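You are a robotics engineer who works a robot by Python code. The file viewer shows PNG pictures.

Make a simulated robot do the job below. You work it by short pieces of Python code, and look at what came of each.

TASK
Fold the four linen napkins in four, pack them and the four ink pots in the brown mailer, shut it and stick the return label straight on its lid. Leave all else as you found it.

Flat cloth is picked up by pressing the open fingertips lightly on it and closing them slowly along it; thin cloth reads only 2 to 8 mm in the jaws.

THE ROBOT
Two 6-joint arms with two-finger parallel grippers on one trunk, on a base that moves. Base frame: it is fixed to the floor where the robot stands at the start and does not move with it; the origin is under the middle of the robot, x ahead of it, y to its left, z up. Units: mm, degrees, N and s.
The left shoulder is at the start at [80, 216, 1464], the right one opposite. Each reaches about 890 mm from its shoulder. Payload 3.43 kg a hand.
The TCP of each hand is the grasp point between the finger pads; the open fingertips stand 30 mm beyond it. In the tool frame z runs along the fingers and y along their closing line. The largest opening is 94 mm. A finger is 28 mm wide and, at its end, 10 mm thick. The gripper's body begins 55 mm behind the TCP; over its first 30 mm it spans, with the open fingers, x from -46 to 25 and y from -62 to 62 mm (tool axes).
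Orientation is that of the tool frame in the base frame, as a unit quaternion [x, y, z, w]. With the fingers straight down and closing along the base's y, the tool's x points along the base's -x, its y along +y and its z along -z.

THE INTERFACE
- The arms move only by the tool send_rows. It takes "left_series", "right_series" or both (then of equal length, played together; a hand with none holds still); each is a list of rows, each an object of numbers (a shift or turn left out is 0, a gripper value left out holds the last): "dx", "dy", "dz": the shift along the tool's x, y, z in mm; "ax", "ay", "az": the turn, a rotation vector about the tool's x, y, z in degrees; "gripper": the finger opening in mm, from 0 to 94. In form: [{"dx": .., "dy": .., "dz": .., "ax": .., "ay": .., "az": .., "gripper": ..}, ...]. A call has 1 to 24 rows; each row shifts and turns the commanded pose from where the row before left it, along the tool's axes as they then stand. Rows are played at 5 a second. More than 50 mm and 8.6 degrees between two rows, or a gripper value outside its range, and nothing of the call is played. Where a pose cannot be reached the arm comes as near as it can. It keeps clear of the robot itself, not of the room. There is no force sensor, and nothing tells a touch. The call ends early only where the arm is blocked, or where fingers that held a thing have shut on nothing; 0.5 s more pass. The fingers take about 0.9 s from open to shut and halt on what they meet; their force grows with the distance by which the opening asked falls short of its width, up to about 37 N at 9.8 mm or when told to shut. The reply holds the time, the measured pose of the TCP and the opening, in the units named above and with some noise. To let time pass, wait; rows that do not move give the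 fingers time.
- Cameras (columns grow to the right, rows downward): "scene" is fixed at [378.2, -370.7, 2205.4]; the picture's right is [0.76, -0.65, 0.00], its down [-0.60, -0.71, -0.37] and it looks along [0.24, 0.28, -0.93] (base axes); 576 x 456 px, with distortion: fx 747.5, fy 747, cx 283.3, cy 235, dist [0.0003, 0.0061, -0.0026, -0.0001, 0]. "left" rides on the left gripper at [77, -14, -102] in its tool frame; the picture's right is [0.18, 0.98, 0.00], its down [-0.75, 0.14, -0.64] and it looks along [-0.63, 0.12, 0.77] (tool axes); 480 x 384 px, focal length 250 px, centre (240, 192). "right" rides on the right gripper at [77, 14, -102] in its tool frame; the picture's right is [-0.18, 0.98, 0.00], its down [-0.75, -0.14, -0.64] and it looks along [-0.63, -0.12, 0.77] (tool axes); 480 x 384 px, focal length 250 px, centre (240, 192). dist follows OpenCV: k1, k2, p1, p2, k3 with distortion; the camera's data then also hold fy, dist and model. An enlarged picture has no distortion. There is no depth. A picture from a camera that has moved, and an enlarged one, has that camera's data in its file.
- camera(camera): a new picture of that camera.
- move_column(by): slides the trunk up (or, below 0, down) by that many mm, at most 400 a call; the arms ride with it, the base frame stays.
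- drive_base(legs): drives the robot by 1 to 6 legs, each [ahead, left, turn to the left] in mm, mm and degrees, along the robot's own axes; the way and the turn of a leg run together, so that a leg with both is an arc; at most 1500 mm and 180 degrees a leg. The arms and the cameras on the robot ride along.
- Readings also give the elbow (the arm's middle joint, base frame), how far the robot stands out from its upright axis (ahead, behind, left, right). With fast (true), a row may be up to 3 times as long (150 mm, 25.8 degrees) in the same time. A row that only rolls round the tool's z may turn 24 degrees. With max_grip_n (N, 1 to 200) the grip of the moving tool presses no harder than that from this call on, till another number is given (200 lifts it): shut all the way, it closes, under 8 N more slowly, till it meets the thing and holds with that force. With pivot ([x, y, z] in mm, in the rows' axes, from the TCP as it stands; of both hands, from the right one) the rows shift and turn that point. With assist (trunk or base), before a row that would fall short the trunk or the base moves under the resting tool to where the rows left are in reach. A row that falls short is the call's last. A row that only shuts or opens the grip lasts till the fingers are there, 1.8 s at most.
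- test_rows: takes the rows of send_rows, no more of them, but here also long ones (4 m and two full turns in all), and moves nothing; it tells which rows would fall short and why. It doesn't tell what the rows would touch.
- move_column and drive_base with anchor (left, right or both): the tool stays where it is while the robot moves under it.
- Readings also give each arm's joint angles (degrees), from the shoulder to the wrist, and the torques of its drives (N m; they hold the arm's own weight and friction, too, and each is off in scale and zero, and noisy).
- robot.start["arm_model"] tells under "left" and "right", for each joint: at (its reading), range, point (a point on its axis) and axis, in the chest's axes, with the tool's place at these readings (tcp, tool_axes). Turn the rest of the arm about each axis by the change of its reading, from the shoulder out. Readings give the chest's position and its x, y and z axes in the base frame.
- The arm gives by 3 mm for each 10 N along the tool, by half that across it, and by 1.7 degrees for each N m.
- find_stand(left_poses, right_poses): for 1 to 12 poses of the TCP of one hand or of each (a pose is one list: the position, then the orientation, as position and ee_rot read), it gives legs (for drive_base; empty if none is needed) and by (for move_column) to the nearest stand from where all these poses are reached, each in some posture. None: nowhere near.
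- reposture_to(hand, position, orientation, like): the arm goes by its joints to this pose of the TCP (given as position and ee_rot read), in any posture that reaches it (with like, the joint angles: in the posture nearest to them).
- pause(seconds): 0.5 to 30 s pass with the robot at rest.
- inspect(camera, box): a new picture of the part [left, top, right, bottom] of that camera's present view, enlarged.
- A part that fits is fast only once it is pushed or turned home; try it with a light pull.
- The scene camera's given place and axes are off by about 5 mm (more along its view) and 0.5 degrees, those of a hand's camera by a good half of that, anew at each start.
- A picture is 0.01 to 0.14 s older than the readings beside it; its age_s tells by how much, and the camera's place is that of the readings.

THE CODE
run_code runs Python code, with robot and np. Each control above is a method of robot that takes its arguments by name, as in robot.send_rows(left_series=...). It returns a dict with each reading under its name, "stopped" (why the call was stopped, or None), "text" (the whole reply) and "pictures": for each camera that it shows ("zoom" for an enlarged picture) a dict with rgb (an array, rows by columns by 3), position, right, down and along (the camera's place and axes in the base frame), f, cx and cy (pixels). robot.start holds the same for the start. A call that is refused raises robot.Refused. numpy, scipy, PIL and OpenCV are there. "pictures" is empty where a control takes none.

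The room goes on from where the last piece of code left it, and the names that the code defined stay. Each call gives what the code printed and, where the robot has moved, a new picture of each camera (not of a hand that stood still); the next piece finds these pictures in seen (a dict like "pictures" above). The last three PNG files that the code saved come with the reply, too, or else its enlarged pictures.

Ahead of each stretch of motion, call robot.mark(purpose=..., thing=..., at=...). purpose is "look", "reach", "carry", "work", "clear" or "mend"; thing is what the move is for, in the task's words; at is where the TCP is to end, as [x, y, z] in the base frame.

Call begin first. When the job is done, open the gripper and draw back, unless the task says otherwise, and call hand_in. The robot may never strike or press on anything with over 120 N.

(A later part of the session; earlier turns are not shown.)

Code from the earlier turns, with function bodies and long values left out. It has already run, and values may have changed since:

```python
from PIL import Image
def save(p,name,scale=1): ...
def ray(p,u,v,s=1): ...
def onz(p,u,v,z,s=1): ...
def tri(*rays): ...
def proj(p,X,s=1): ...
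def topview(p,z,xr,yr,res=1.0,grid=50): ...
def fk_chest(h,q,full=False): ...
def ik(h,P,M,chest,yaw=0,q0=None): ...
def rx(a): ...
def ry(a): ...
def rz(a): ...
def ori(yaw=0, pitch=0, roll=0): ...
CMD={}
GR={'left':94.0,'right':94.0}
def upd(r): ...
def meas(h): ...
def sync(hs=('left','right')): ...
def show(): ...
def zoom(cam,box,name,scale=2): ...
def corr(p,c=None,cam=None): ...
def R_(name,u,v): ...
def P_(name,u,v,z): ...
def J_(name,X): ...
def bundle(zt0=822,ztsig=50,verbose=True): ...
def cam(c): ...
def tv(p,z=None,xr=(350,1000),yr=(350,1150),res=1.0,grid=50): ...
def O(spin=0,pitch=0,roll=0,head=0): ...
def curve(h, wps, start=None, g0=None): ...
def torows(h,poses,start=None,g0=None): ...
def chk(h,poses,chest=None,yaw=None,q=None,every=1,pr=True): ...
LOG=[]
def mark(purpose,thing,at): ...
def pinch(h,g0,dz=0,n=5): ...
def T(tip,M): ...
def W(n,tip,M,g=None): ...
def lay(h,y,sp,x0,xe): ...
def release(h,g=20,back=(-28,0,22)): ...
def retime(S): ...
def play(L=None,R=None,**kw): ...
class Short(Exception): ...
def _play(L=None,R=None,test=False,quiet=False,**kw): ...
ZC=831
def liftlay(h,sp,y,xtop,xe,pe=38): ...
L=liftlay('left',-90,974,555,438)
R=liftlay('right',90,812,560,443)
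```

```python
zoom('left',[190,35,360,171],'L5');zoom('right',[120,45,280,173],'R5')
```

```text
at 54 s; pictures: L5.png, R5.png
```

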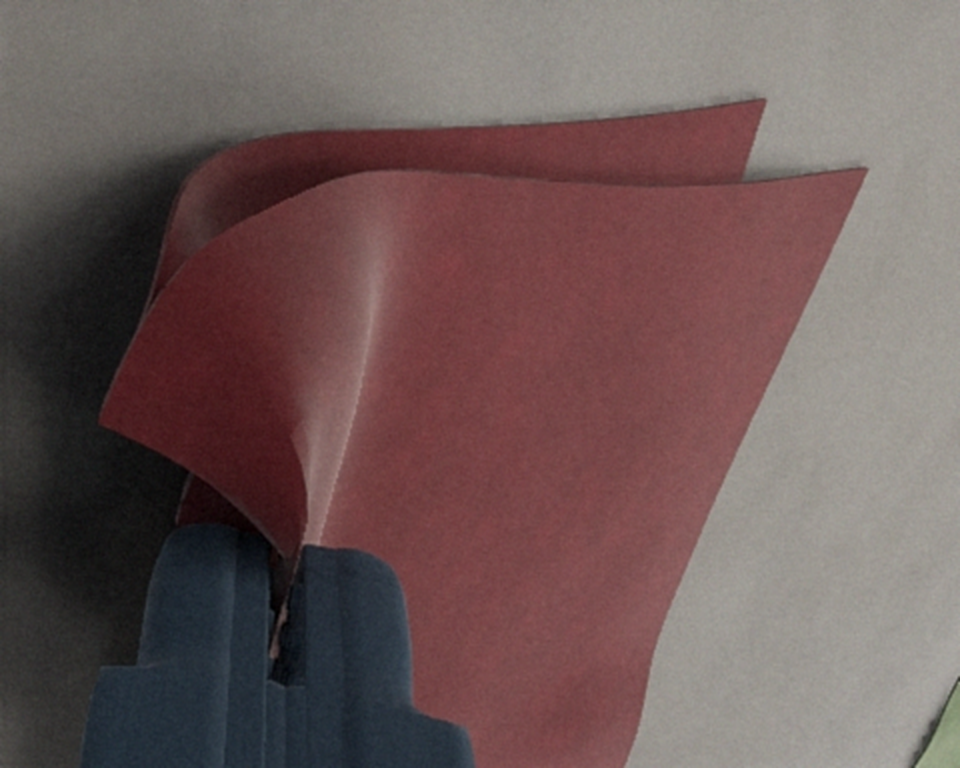

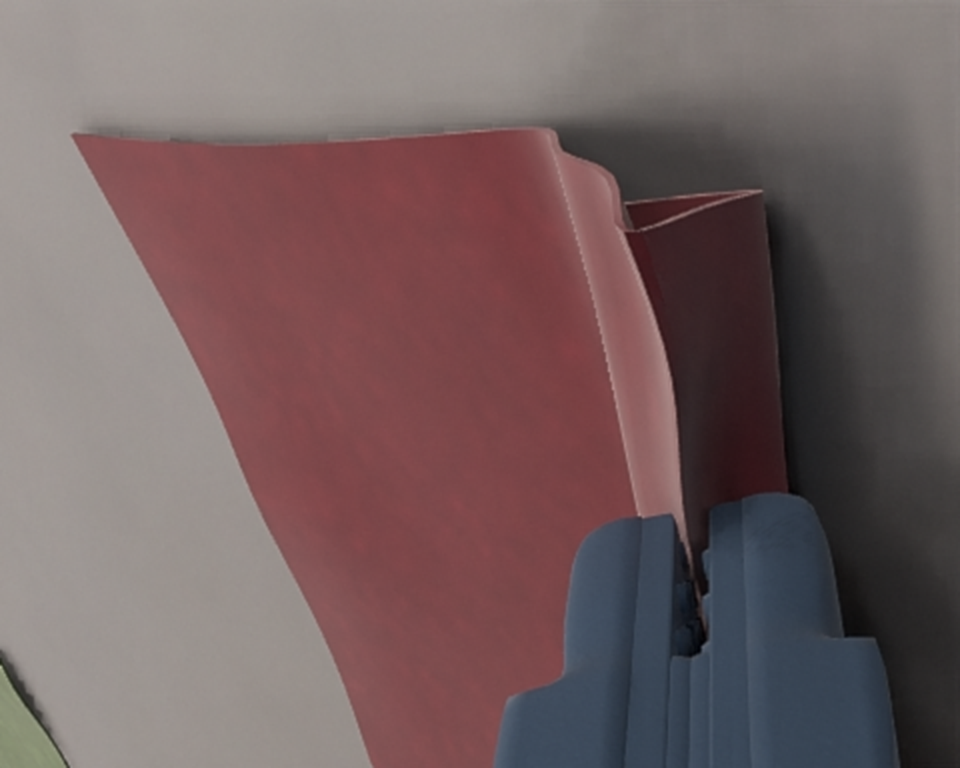

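```python
mark('mend','red linen napkin',(555,893,968))
def up(h,sp,y,x): return curve(h,[W(4,(x-75,y,870),O(sp,22)),(5,(x,y,968),O(sp,2),None),(2,None,None,None)])
play(up('left',-90,975,555),up('right',90,811,560))
zoom('left',[160,10,330,170],'L5');zoom('right',[150,10,320,170],'R5');zoom('scene',[0,0,100,80],'S7')
```

```text
left [554.8 972.8 969.1] err [-0.2 -2.2  1.1] rot [-0.1 -0.2 -0. ] gap 1.9 q [   3.9   11.3    0.    95.8    0.2 -105.   -93.1] tq [1.58, 13.28, -0.31, 6.23, -1.02, -0.08, -0.01]
right [559.3 810.2 969.5] err [-0.7 -0.8  1.5] rot [ 0.  -0.7 -0.1] gap 1.9 q [-34.5  27.5   0.   71.8  -0.6 -97.3 -56.4] tq [2.11, 14.5, -0.8, 5.71, -0.99, -0.42, -0.07]
t 56.1 base [40.7, 733.7, -0.6] chest [43.3, 735.1, 1463.8] stopped None
at 57 s; pictures: scene, right, left, L5.png, R5.png, S7.png
```

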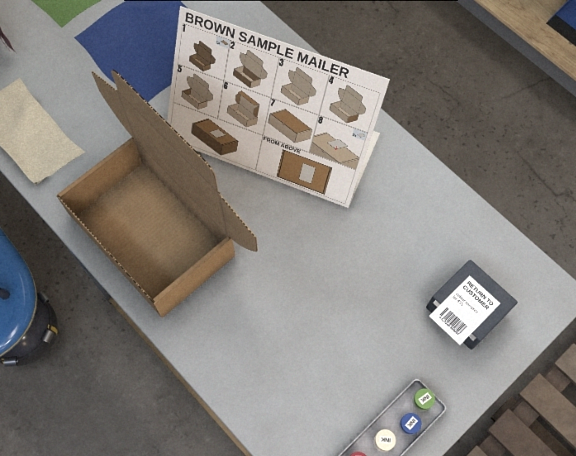

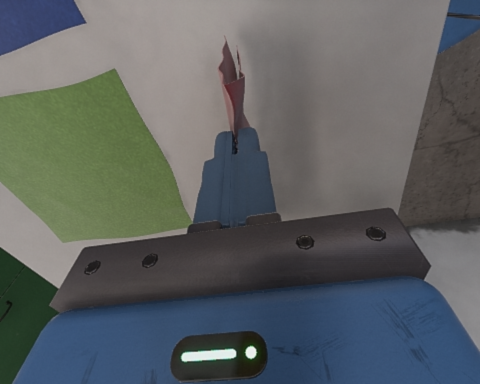

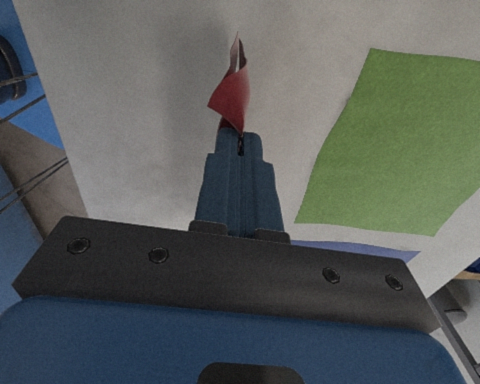

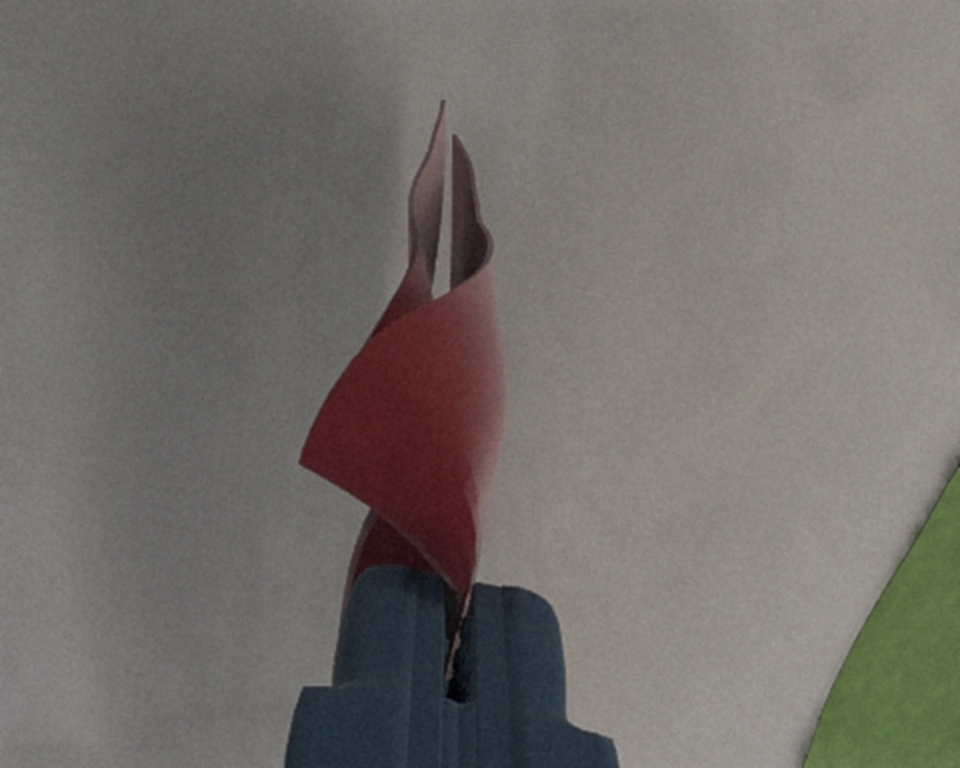

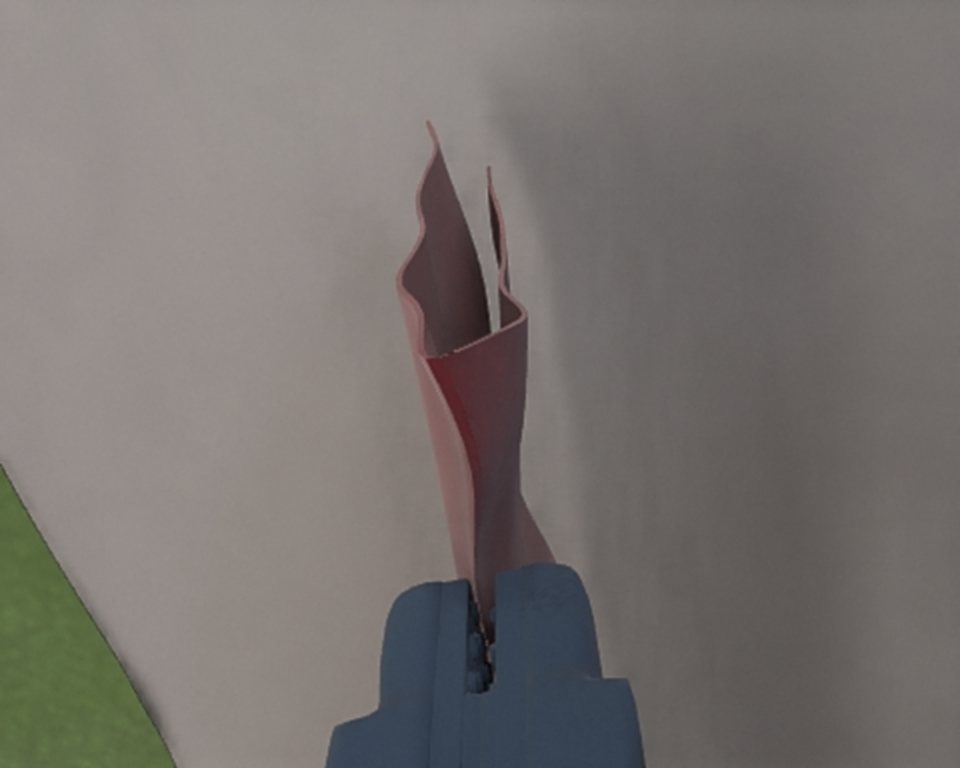

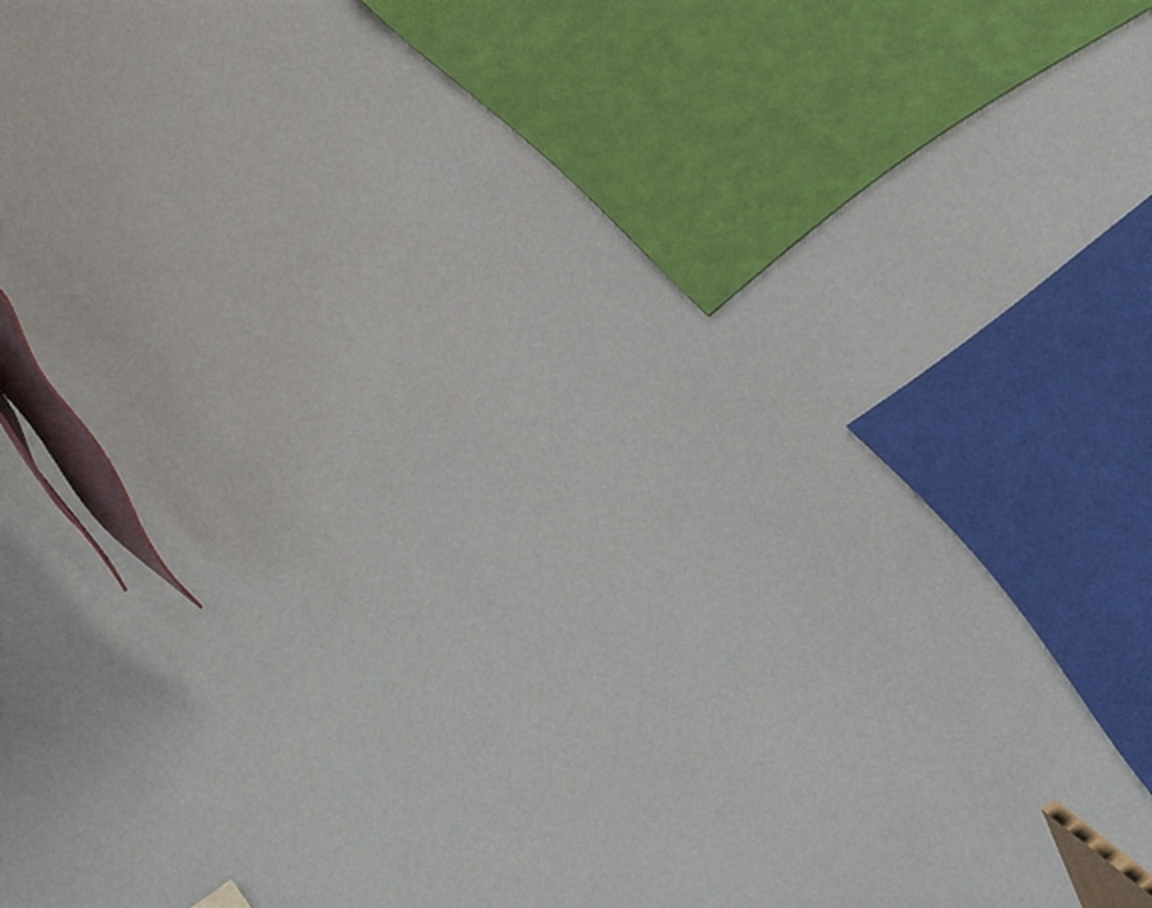

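```python
print('far',*tri(R_('R5',428,121),R_('S7',201,607)));print('near',*tri(R_('R5',489,167),R_('S7',126,590)))
print(P_('L5',443,100,828),P_('L5',455,135,828))
```

```text
far [570.  766.6 817.3] [0.5 0.5]
near [560.1 774.8 822.8] [0.5 0.5]
[ 550.9 1019.1  828. ] [ 553.8 1014.5  828. ]
at 57 s; pictures: none, as the robot has not moved
```

```python
def layarc(sp,y,xe,pe=38,zt=799):
    return [W(3,(xe+105,y,zt+107),O(sp,12)),W(3,(xe+55,y,zt+80),O(sp,22)),W(3,(xe+17,y,zt+46),O(sp,pe-5)),W(3,(xe,y,zt+17),O(sp,pe))]
L=curve('left',[W(3,(584,975,929),O(-90,4)),(1,None,None,None)]+layarc(-90,975,436));R=curve('right',[W(3,(589,811,929),O(90,4)),(1,None,None,None)]+layarc(90,811,441))
play(L,R,test=True)
mark('mend','red linen napkin',(420,893,840))
play(L,R)
zoom('left',[190,35,360,171],'L5');zoom('right',[120,45,280,173],'R5')
```

```text
left ik err max 0.0 at 4 min [   3.8  -26.4   89.7    0.1 -102.7 -103.8] max [  9.1  14.4 108.5   8.7 -36.9 -93.2] end [   9.1  -26.4  100.7    8.7  -36.9 -103.8]
right ik err max 0.0 at 1 min [-59.6   0.1  64.  -36.7 -94.5 -57.2] max [-33.5  31.   86.2  -1.5 -62.  -18. ] end [-59.6   0.1  78.3 -36.7 -62.  -18. ]
16 rows: every row is in reach
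left [417.5 972.7 840.3] err [-0.  -2.3  0.7] rot [ 0.1  0.1 -0.1] gap 1.9 q [   8.5  -26.6    0.   101.     7.9  -36.9 -102.4] tq [-0.1, 1.19, -0.23, 6.22, -0.26, 0.88, -0.05]
right [422.5 811.3 841.3] err [-0.   0.3  1.7] rot [-0.1 -0.2  0.1] gap 1.9 q [-59.7  -0.1   0.   78.9 -36.4 -62.1 -18.3] tq [0.58, 6.46, -0.8, 5.0, -0.96, -0.35, -0.07]
t 60.5 base [40.7, 733.7, -0.6] chest [44.1, 735.3, 1463.8] stopped None
at 60 s; pictures: scene, right, left, L5.png, R5.png
```

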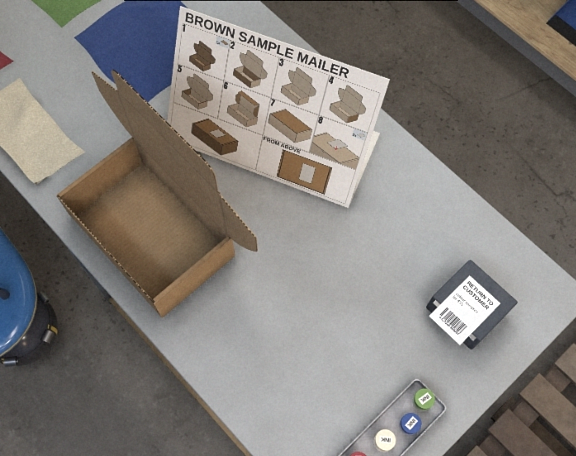

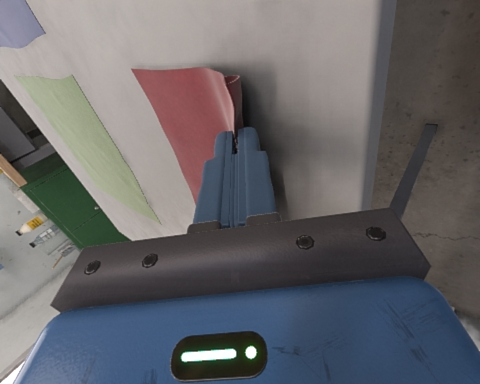

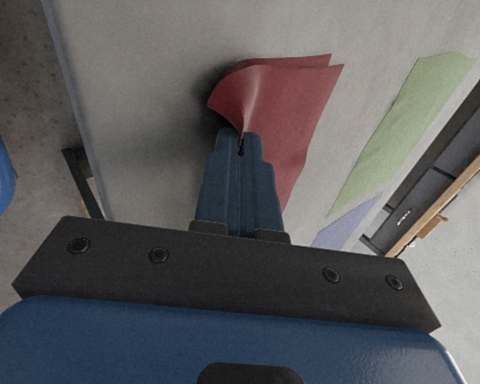

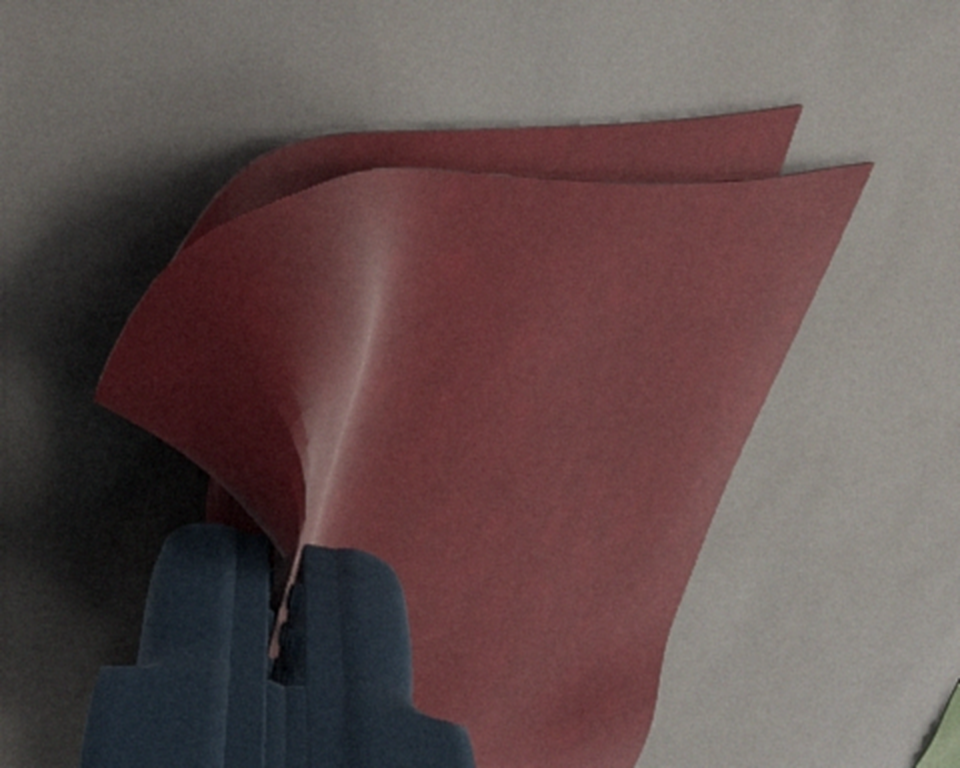

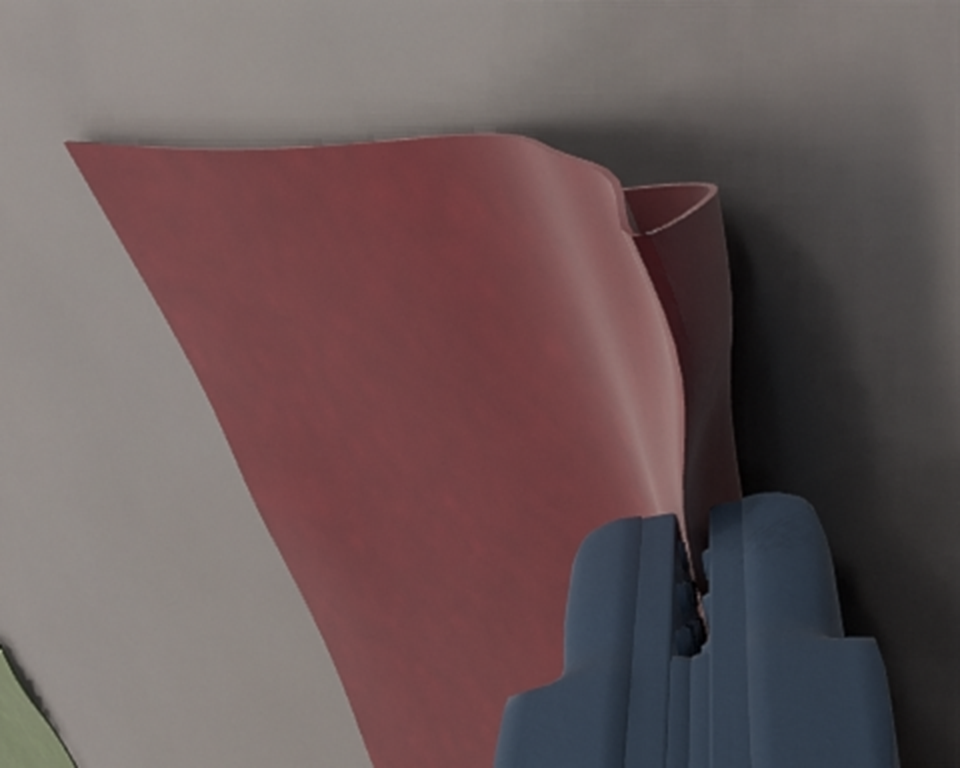

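```python
print(P_('L5',801,104,800),P_('L5',874,163,801),P_('R5',65,142,801))
L=curve('left',[W(5,(414,975,815),O(-90,33))]);R=curve('right',[W(5,(419,811,815),O(90,33))])
mark('work','red linen napkin',(400,893,840))
play(L,R)
zoom('left',[190,35,360,171],'L5');zoom('right',[120,45,280,173],'R5')
```

```text
[ 519.8 1024.   800. ] [ 539.8 1017.9  801. ] [556.6 769.7 801. ]
Traceback (most recent call last):
  File "code31", line 5, in <module>
    play(L,R)
    ~~~~^^^^^
  File "code22", line 19, in play
    return _play(S.get('left'),S.get('right'),**kw)
  File "code24", line 15, in _play
    if 'every row is in reach' not in t: raise Short('not sent (rows %d-%d): '%(a,b)+t)
                                         ^^^^^^^^^^^^^^^^^^^^^^^^^^^^^^^^^^^^^^^^^^^^^^
Short: not sent (rows 0-5): right hand would fall short: row 4, 5 (row 4: the arm would meet the robot's body; short by 4.0 mm and 1.0 degrees; no clear posture reaches the last pose from here; it does with the base 0.0 mm ahead and 100.0 to the left; it does with the tool turned by [0.0, 15.0, 0.0] degrees about the base axes; with assist the robot looks for a place from which the rows are in reach)
at 60 s; pictures: scene
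```

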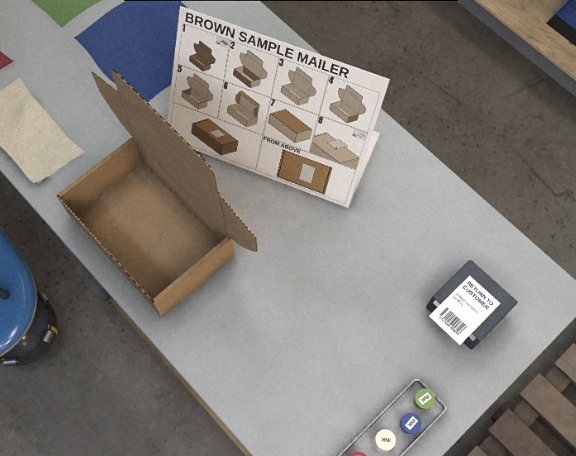

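```python
L=curve('left',[W(5,(414,976,813),O(-90,27))]);R=curve('right',[W(5,(419,812,813),O(90,27))])
mark('work','red linen napkin',(403,894,840))
play(L,R)
zoom('left',[190,35,360,171],'L5');zoom('right',[120,45,280,173],'R5')
```

```text
left [400.6 974.2 840.8] err [ 0.2 -1.8  1.1] rot [-0.1 -0.1 -0.1] gap 1.9 q [  8.4 -25.4   0.  104.4   4.5 -52.2 -99.7] tq [-0.23, 1.41, -0.32, 6.41, -0.66, 0.66, 0.03]
right [405.7 812.4 840.7] err [0.3 0.4 1. ] rot [-0.  -0.3 -0. ] gap 1.9 q [-57.5   0.4   0.   82.1 -24.  -68.5 -27. ] tq [0.96, 6.46, -0.64, 5.05, -0.82, -0.44, -0.09]
t 61.9 base [40.7, 733.7, -0.6] chest [44.0, 735.4, 1463.8] stopped None
at 62 s; pictures: scene, right, left, L5.png, R5.png
```

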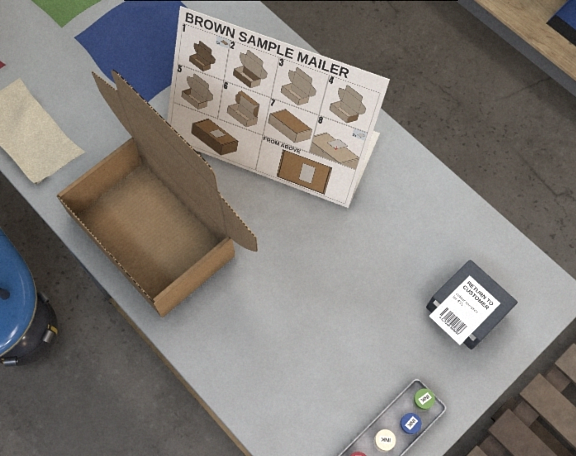

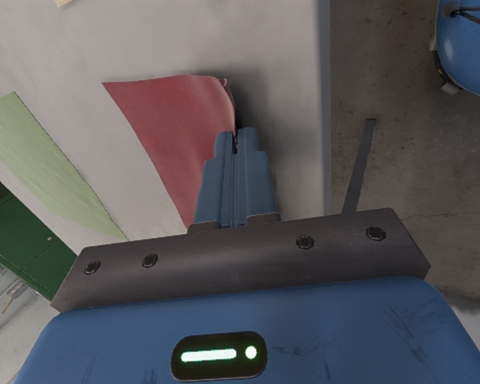

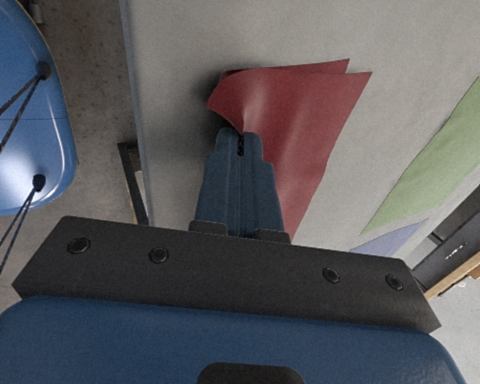

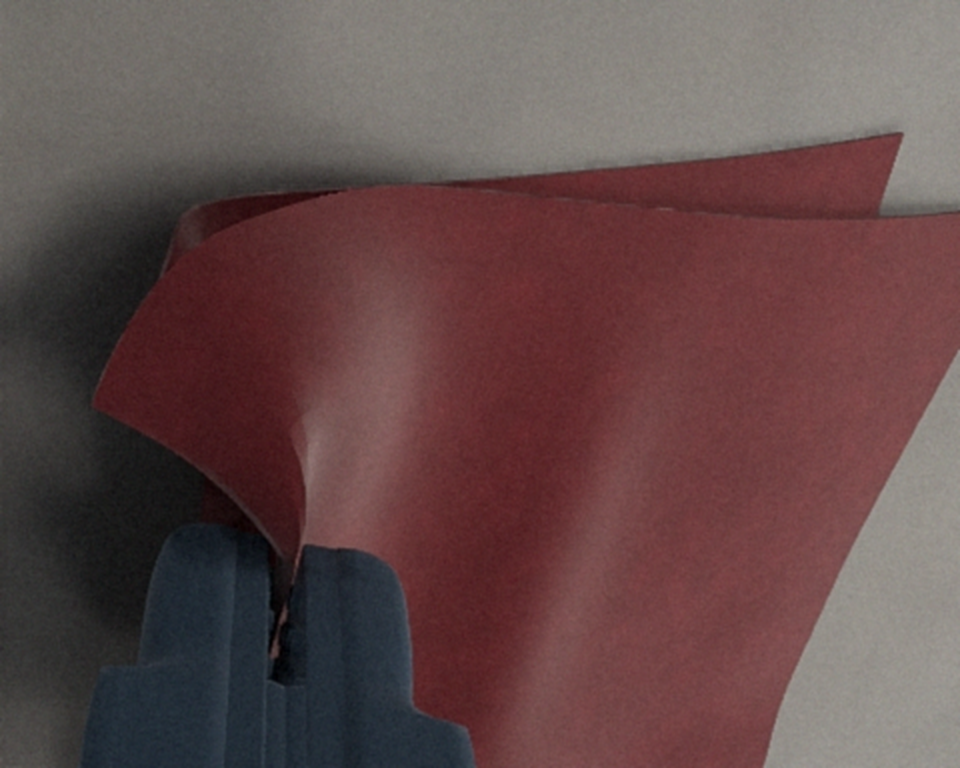

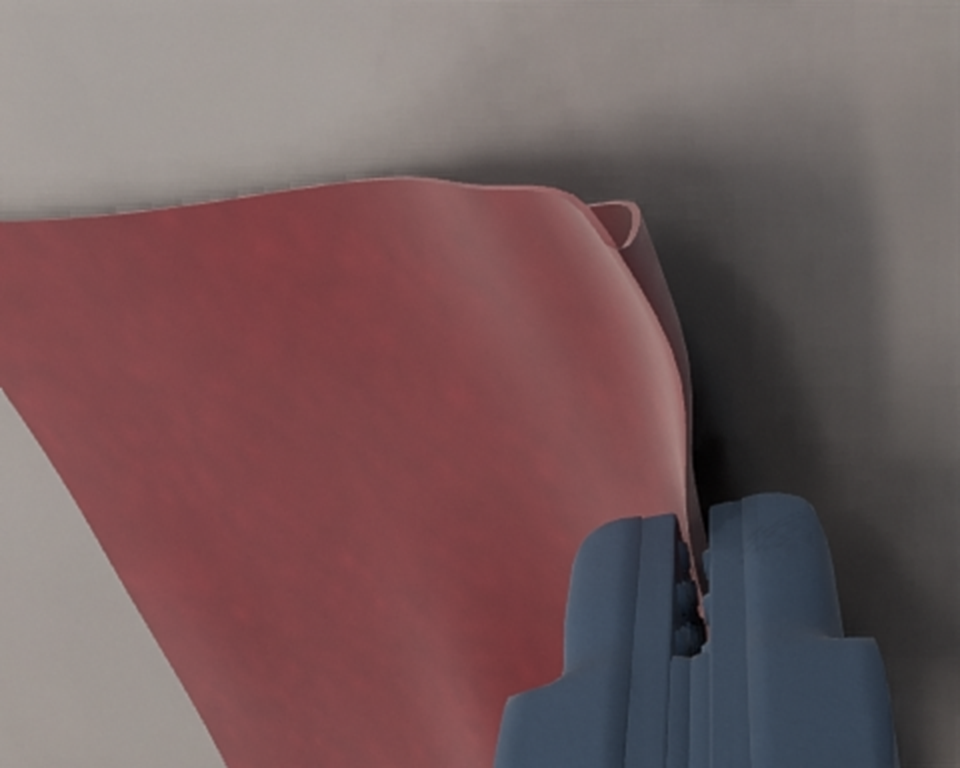

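```python
def release(h,g=20,back=(-8,0,34)):
    P,M=CMD[h]
    return [(P+[0,0,0.3],M,float(g)),(P+[0,0,0.6],M,float(g)),(P+[0,0,1],M,float(g))]+curve(h,[(3,P+np.array(back),M,g)],start=(P+[0,0,1],M),g0=g)
def end(v): return (v[-1][0],v[-1][1])
def more(h,v,wps): return v+curve(h,wps,start=end(v),g0=v[-1][2])
mark('clear','red linen napkin',(395,894,875))
play(release('left'),release('right'),quiet=True)
mark('reach','cream and red linen napkins',(476,602,872))
L=curve('left',[(5,(435,945,895),O(-52,14),30),(7,(462,894,872),O(0),44)]);R=curve('right',[(5,(440,715,895),O(52,14),30),(7,(476,602,872),O(0),44)])
play(L,R)
zoom('scene',[0,20,150,200],'S7')
Image.fromarray(tv(cam('left'),801,xr=(350,600),yr=(720,1070),res=0.4)).save('a.png');Image.fromarray(tv(cam('right'),801,xr=(350,600),yr=(430,780),res=0.4)).save('b.png')
```

```text
left [462.  893.2 872.2] err [ 0.  -0.8  0.2] rot [-0.1 -0.  -0.1] gap 43.9 q [ -9.   -2.5   0.   95.   -0.1 -92.5   9.7] tq [-0.83, 9.25, -0.19, 5.66, 0.03, 0.04, -0.03]
right [475.5 600.4 872.2] err [-0.5 -1.6  0.2] rot [-0.3 -0.1  0.1] gap 43.9 q [-13.5   1.2   0.   91.    0.3 -92.   12.9] tq [-0.3, 7.73, -0.76, 6.27, -0.06, 0.19, -0.1]
t 67.0 base [40.7, 733.7, -0.6] chest [43.7, 735.4, 1463.8] stopped None
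at 67 s; pictures: scene, right, left, S7.png, a.png, b.png
```

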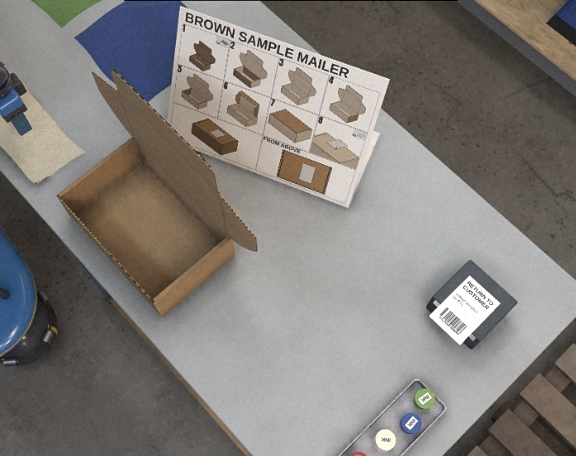

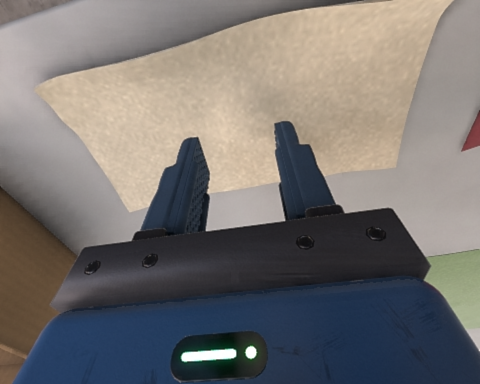

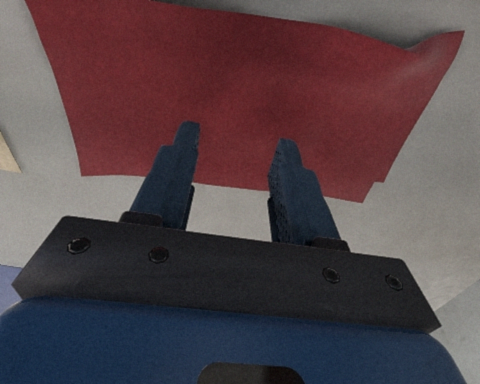

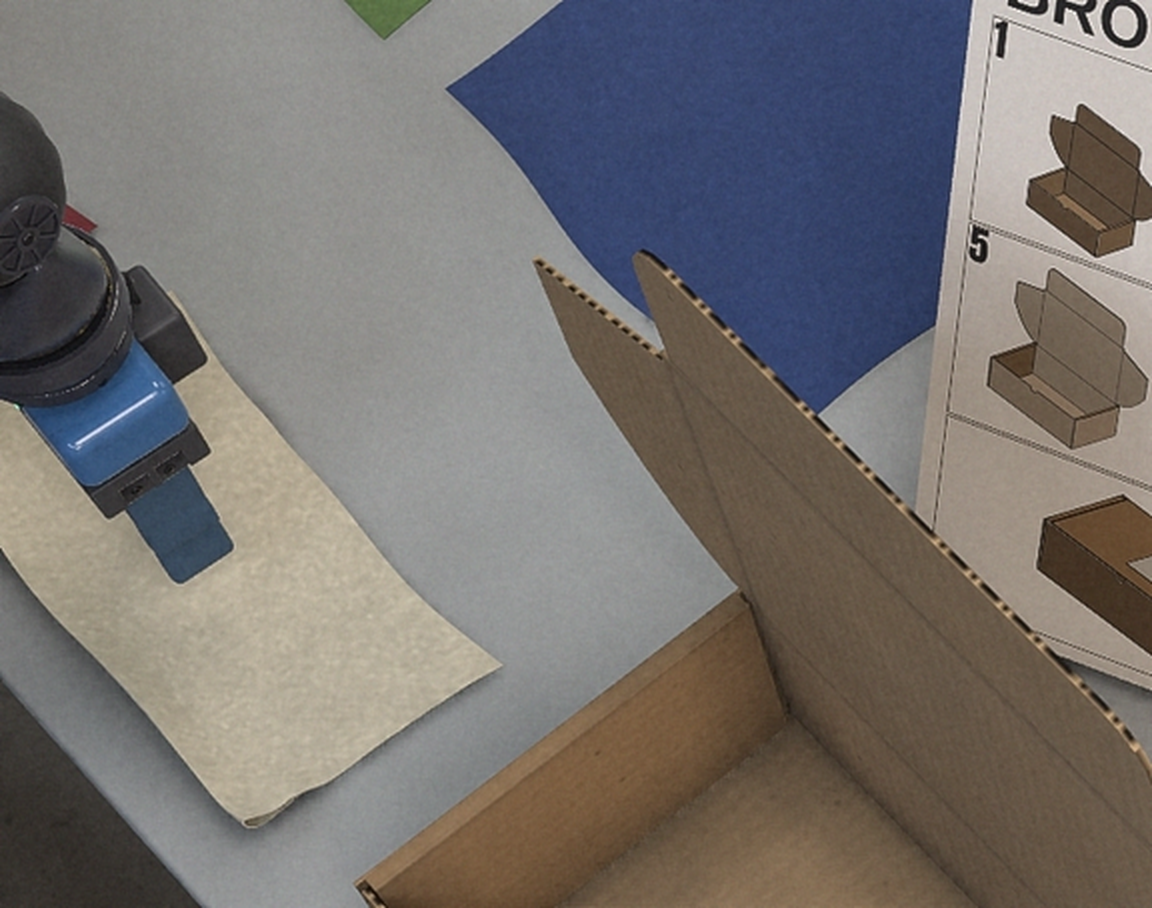

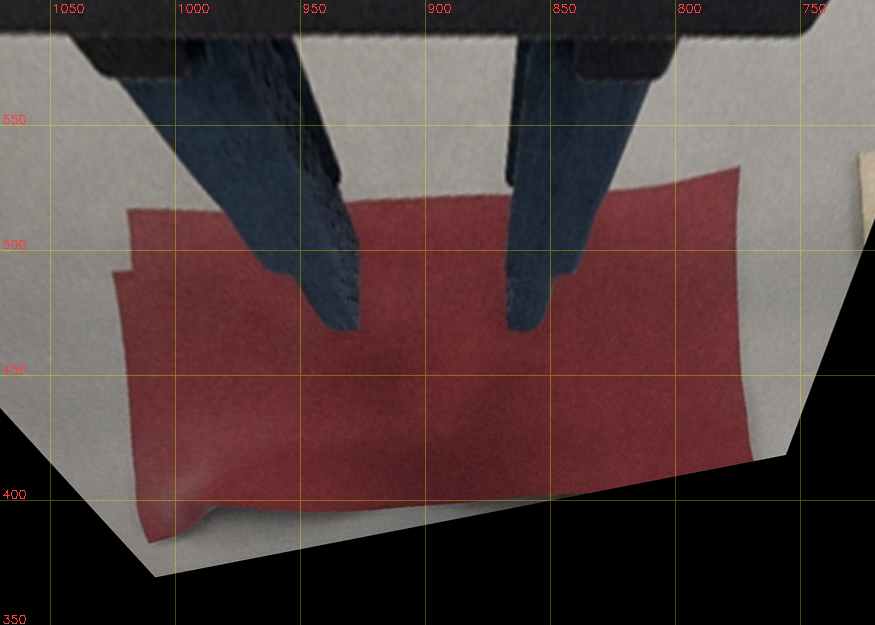

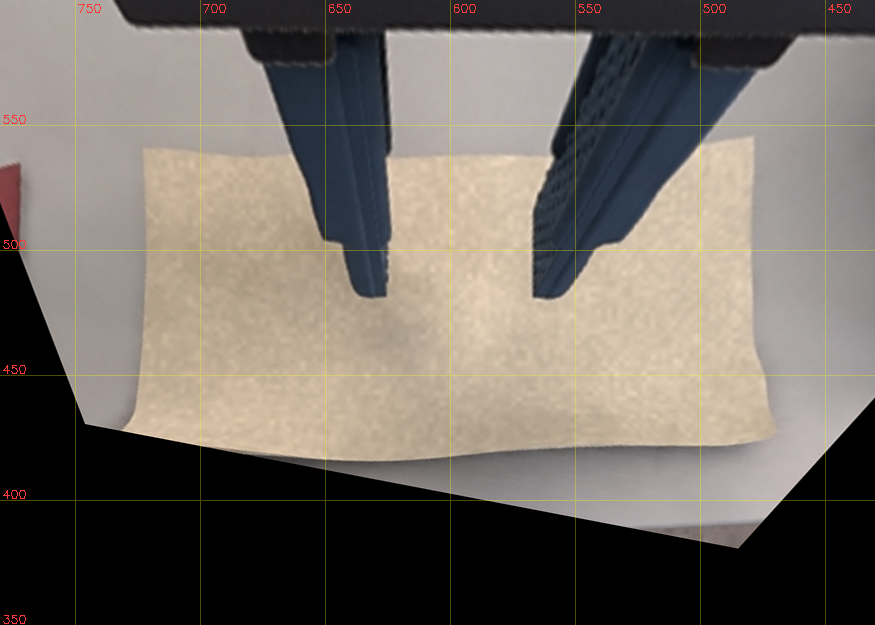

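```python
def pinch(h,g0,start=None,dz=-1.0):
    P,M=start or CMD[h];gs=list(np.arange(g0-4.5,11,-4.5))+[0,0,0,0]
    return [(P+np.array([0,0,dz*(i+1)/len(gs)]),M,float(g)) for i,g in enumerate(gs)]
mark('reach','cream linen napkin',(476,600,832))
play(None,curve('right',[(4,(476,600,840),None,None),(3,(476,600,828.5),None,None)]))
mark('work','cream linen napkin',(476,600,832))
play(None,pinch('right',44))
zoom('scene',[0,70,110,190],'S7')
```

```text
left [461.6 893.2 872.3] err [-0.4 -0.8  0.3] rot [-0.1 -0.1  0. ] gap 43.9 q [ -9.   -2.4   0.   94.9  -0.1 -92.4   9.7] tq [-0.82, 8.84, -0.63, 5.81, 0.1, -0.03, -0.03]
right [475.8 598.9 831.5] err [-0.2 -1.1  3. ] rot [-0.2 -0.2 -0. ] gap 43.9 q [-13.3   2.2   0.   82.4   0.1 -84.3  12.6] tq [-0.48, 6.8, -0.73, 3.72, 0.1, 0.28, -0.08]
t 68.7 base [40.7, 733.7, -0.6] chest [42.6, 735.6, 1464.0] stopped None
left [461.9 893.2 872.3] err [-0.1 -0.8  0.3] rot [-0.1 -0.1  0. ] gap 43.9 q [ -9.   -2.4   0.   94.9  -0.1 -92.5   9.7] tq [-0.94, 8.84, 0.05, 5.66, 0.11, -0.07, -0.08]
right [476.3 599.2 831.6] err [ 0.3 -0.8  4.1] rot [-0.3 -0.2 -0. ] gap 1.9 q [-13.3   2.2   0.   82.4   0.3 -84.3  12.6] tq [0.03, 5.81, -0.69, 3.56, -0.09, 0.2, -0.06]
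t 73.5 base [40.7, 733.7, -0.6] chest [43.0, 735.6, 1463.8] stopped None
at 74 s; pictures: scene, right, S7.png
```

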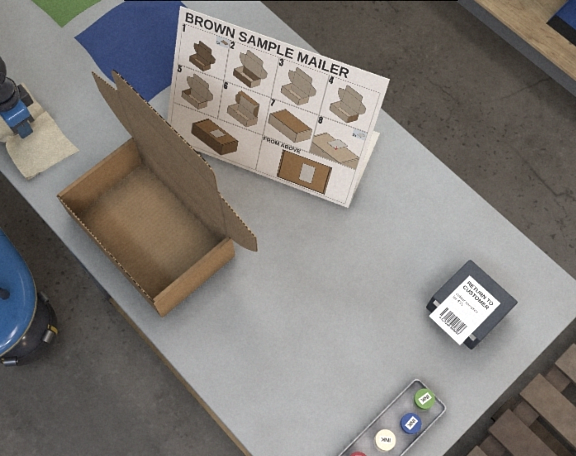

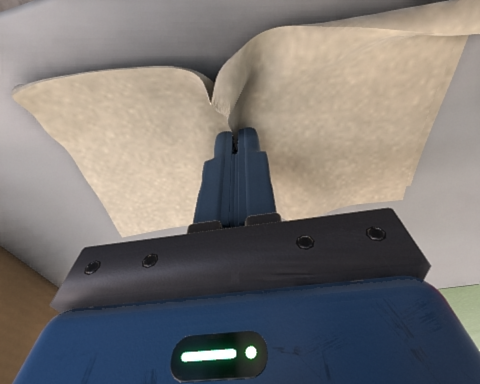

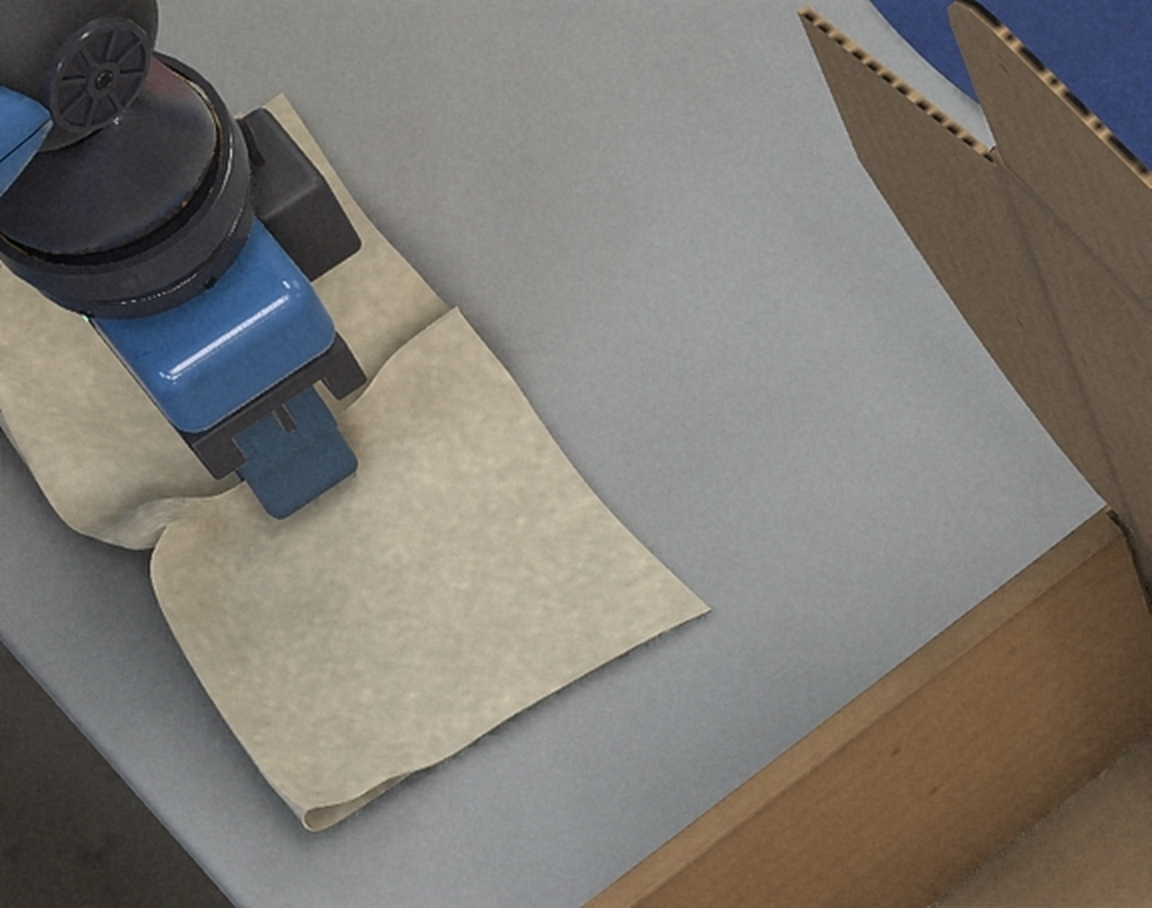

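```python
zoom('right',[150,10,330,154],'R5')
mark('work','cream linen napkin',(476,600,960))
play(None,curve('right',[(5,(476,600,878),None,None)]))
zoom('scene',[0,70,110,190],'S7');zoom('right',[120,0,360,192],'R6')
```

```text
left [462.3 893.  872.2] err [ 0.3 -1.   0.2] rot [-0.1 -0.1  0. ] gap 43.9 q [ -9.   -2.4   0.   95.   -0.1 -92.5   9.7] tq [-1.21, 9.01, -0.17, 5.98, 0.1, -0.06, 0.06]
right [475.2 599.  878.5] err [-0.8 -1.   0.5] rot [-0.3 -0.2  0.1] gap 1.9 q [-13.3   1.    0.   92.4   0.3 -93.1  12.7] tq [0.08, 8.76, -0.67, 5.92, 0.04, 0.04, -0.11]
t 74.9 base [40.7, 733.7, -0.6] chest [43.8, 735.3, 1463.8] stopped None
at 75 s; pictures: scene, right, R5.png, S7.png, R6.png
```

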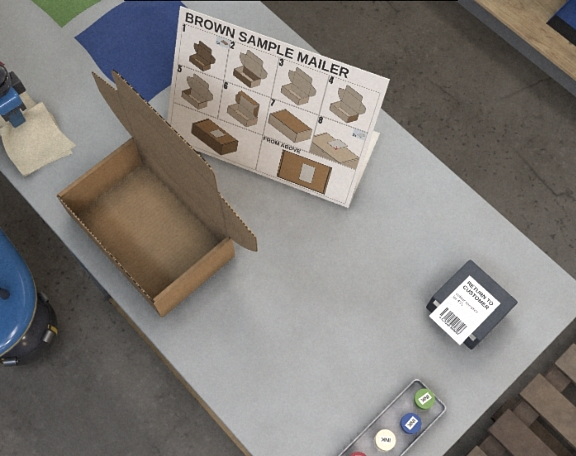

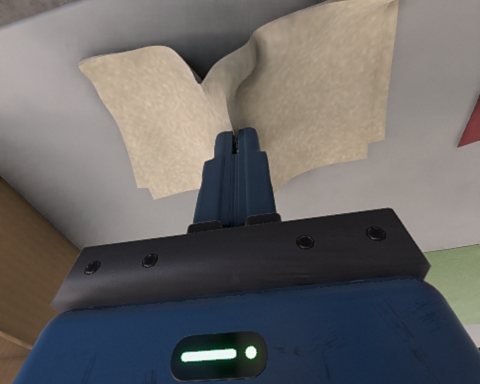

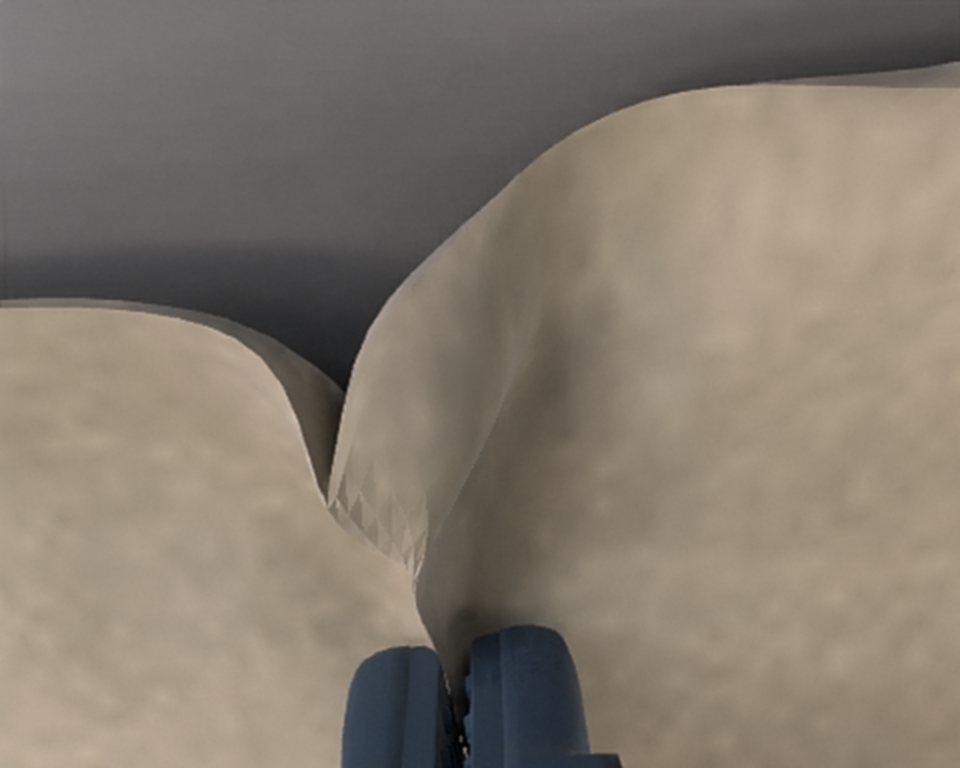

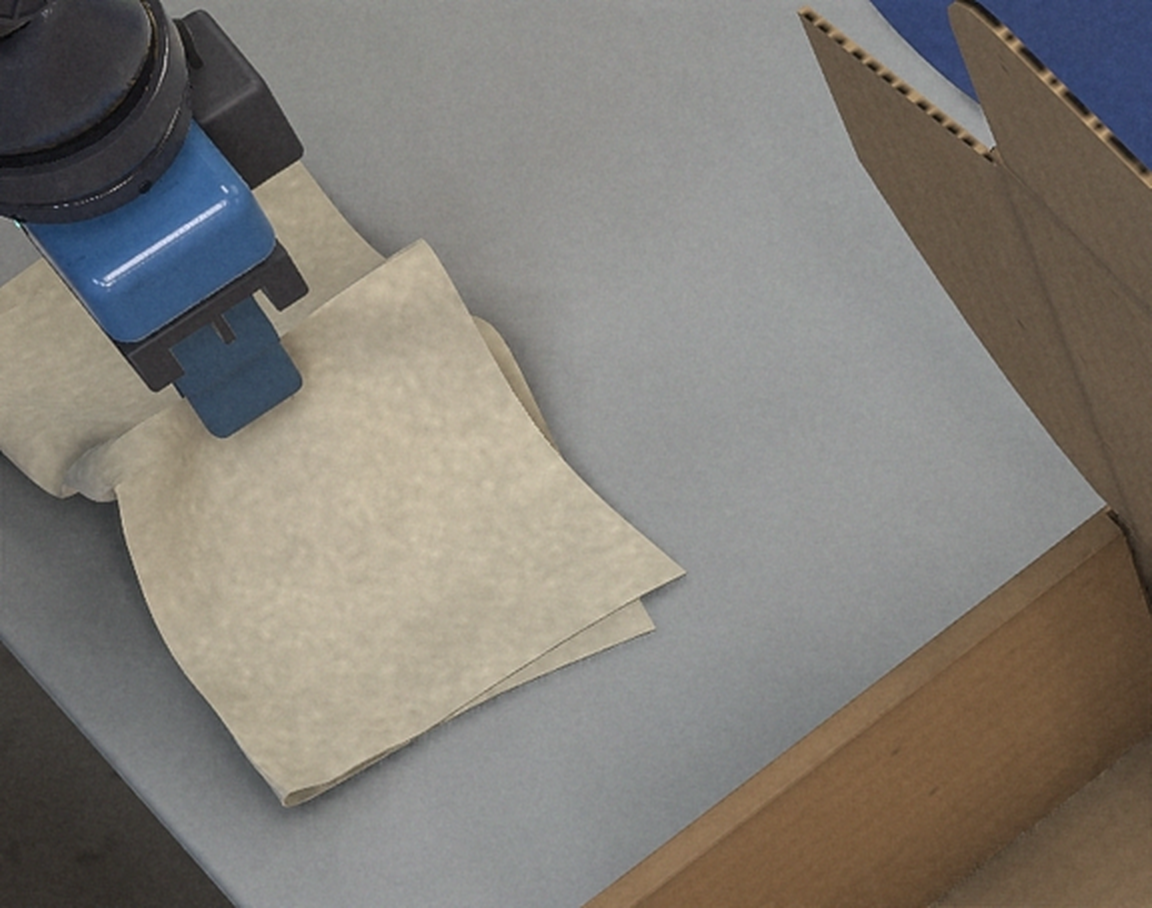

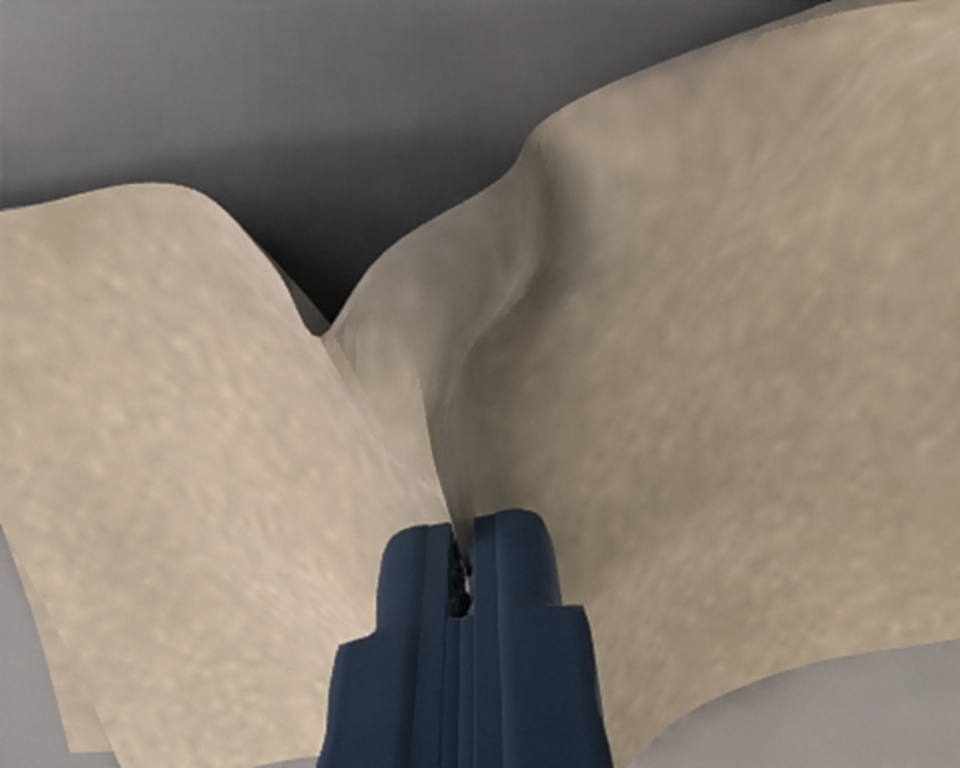

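```python
mark('mend','cream linen napkin',(476,600,832))
R=curve('right',[(6,(476,600,832),None,None)])
R+= [(np.array([476,600,832-0.25*(i+1)]),O(0),float(g)) for i,g in enumerate([12,22,32,42,52,62,72,80,80])]
play(None,R)
zoom('scene',[0,70,110,190],'S7')
Image.fromarray(tv(cam('right'),801,xr=(350,600),yr=(430,780),res=0.4)).save('b.png')
```

```text
left [462.1 893.  872.2] err [ 0.1 -1.   0.2] rot [-0.1 -0.1  0. ] gap 43.9 q [ -9.   -2.4   0.   94.9  -0.1 -92.5   9.7] tq [-0.96, 9.21, -0.63, 6.0, 0.08, -0.05, 0.04]
right [476.  599.1 831.8] err [ 0.  -0.9  2. ] rot [0.1 0.  0.1] gap 79.6 q [-13.5   2.2   0.   82.4  -0.1 -84.7  13. ] tq [0.15, 7.47, -0.7, 5.13, 0.02, 0.16, -0.08]
t 78.2 base [40.7, 733.7, -0.6] chest [43.5, 735.4, 1463.8] stopped None
at 78 s; pictures: scene, right, S7.png, b.png
```

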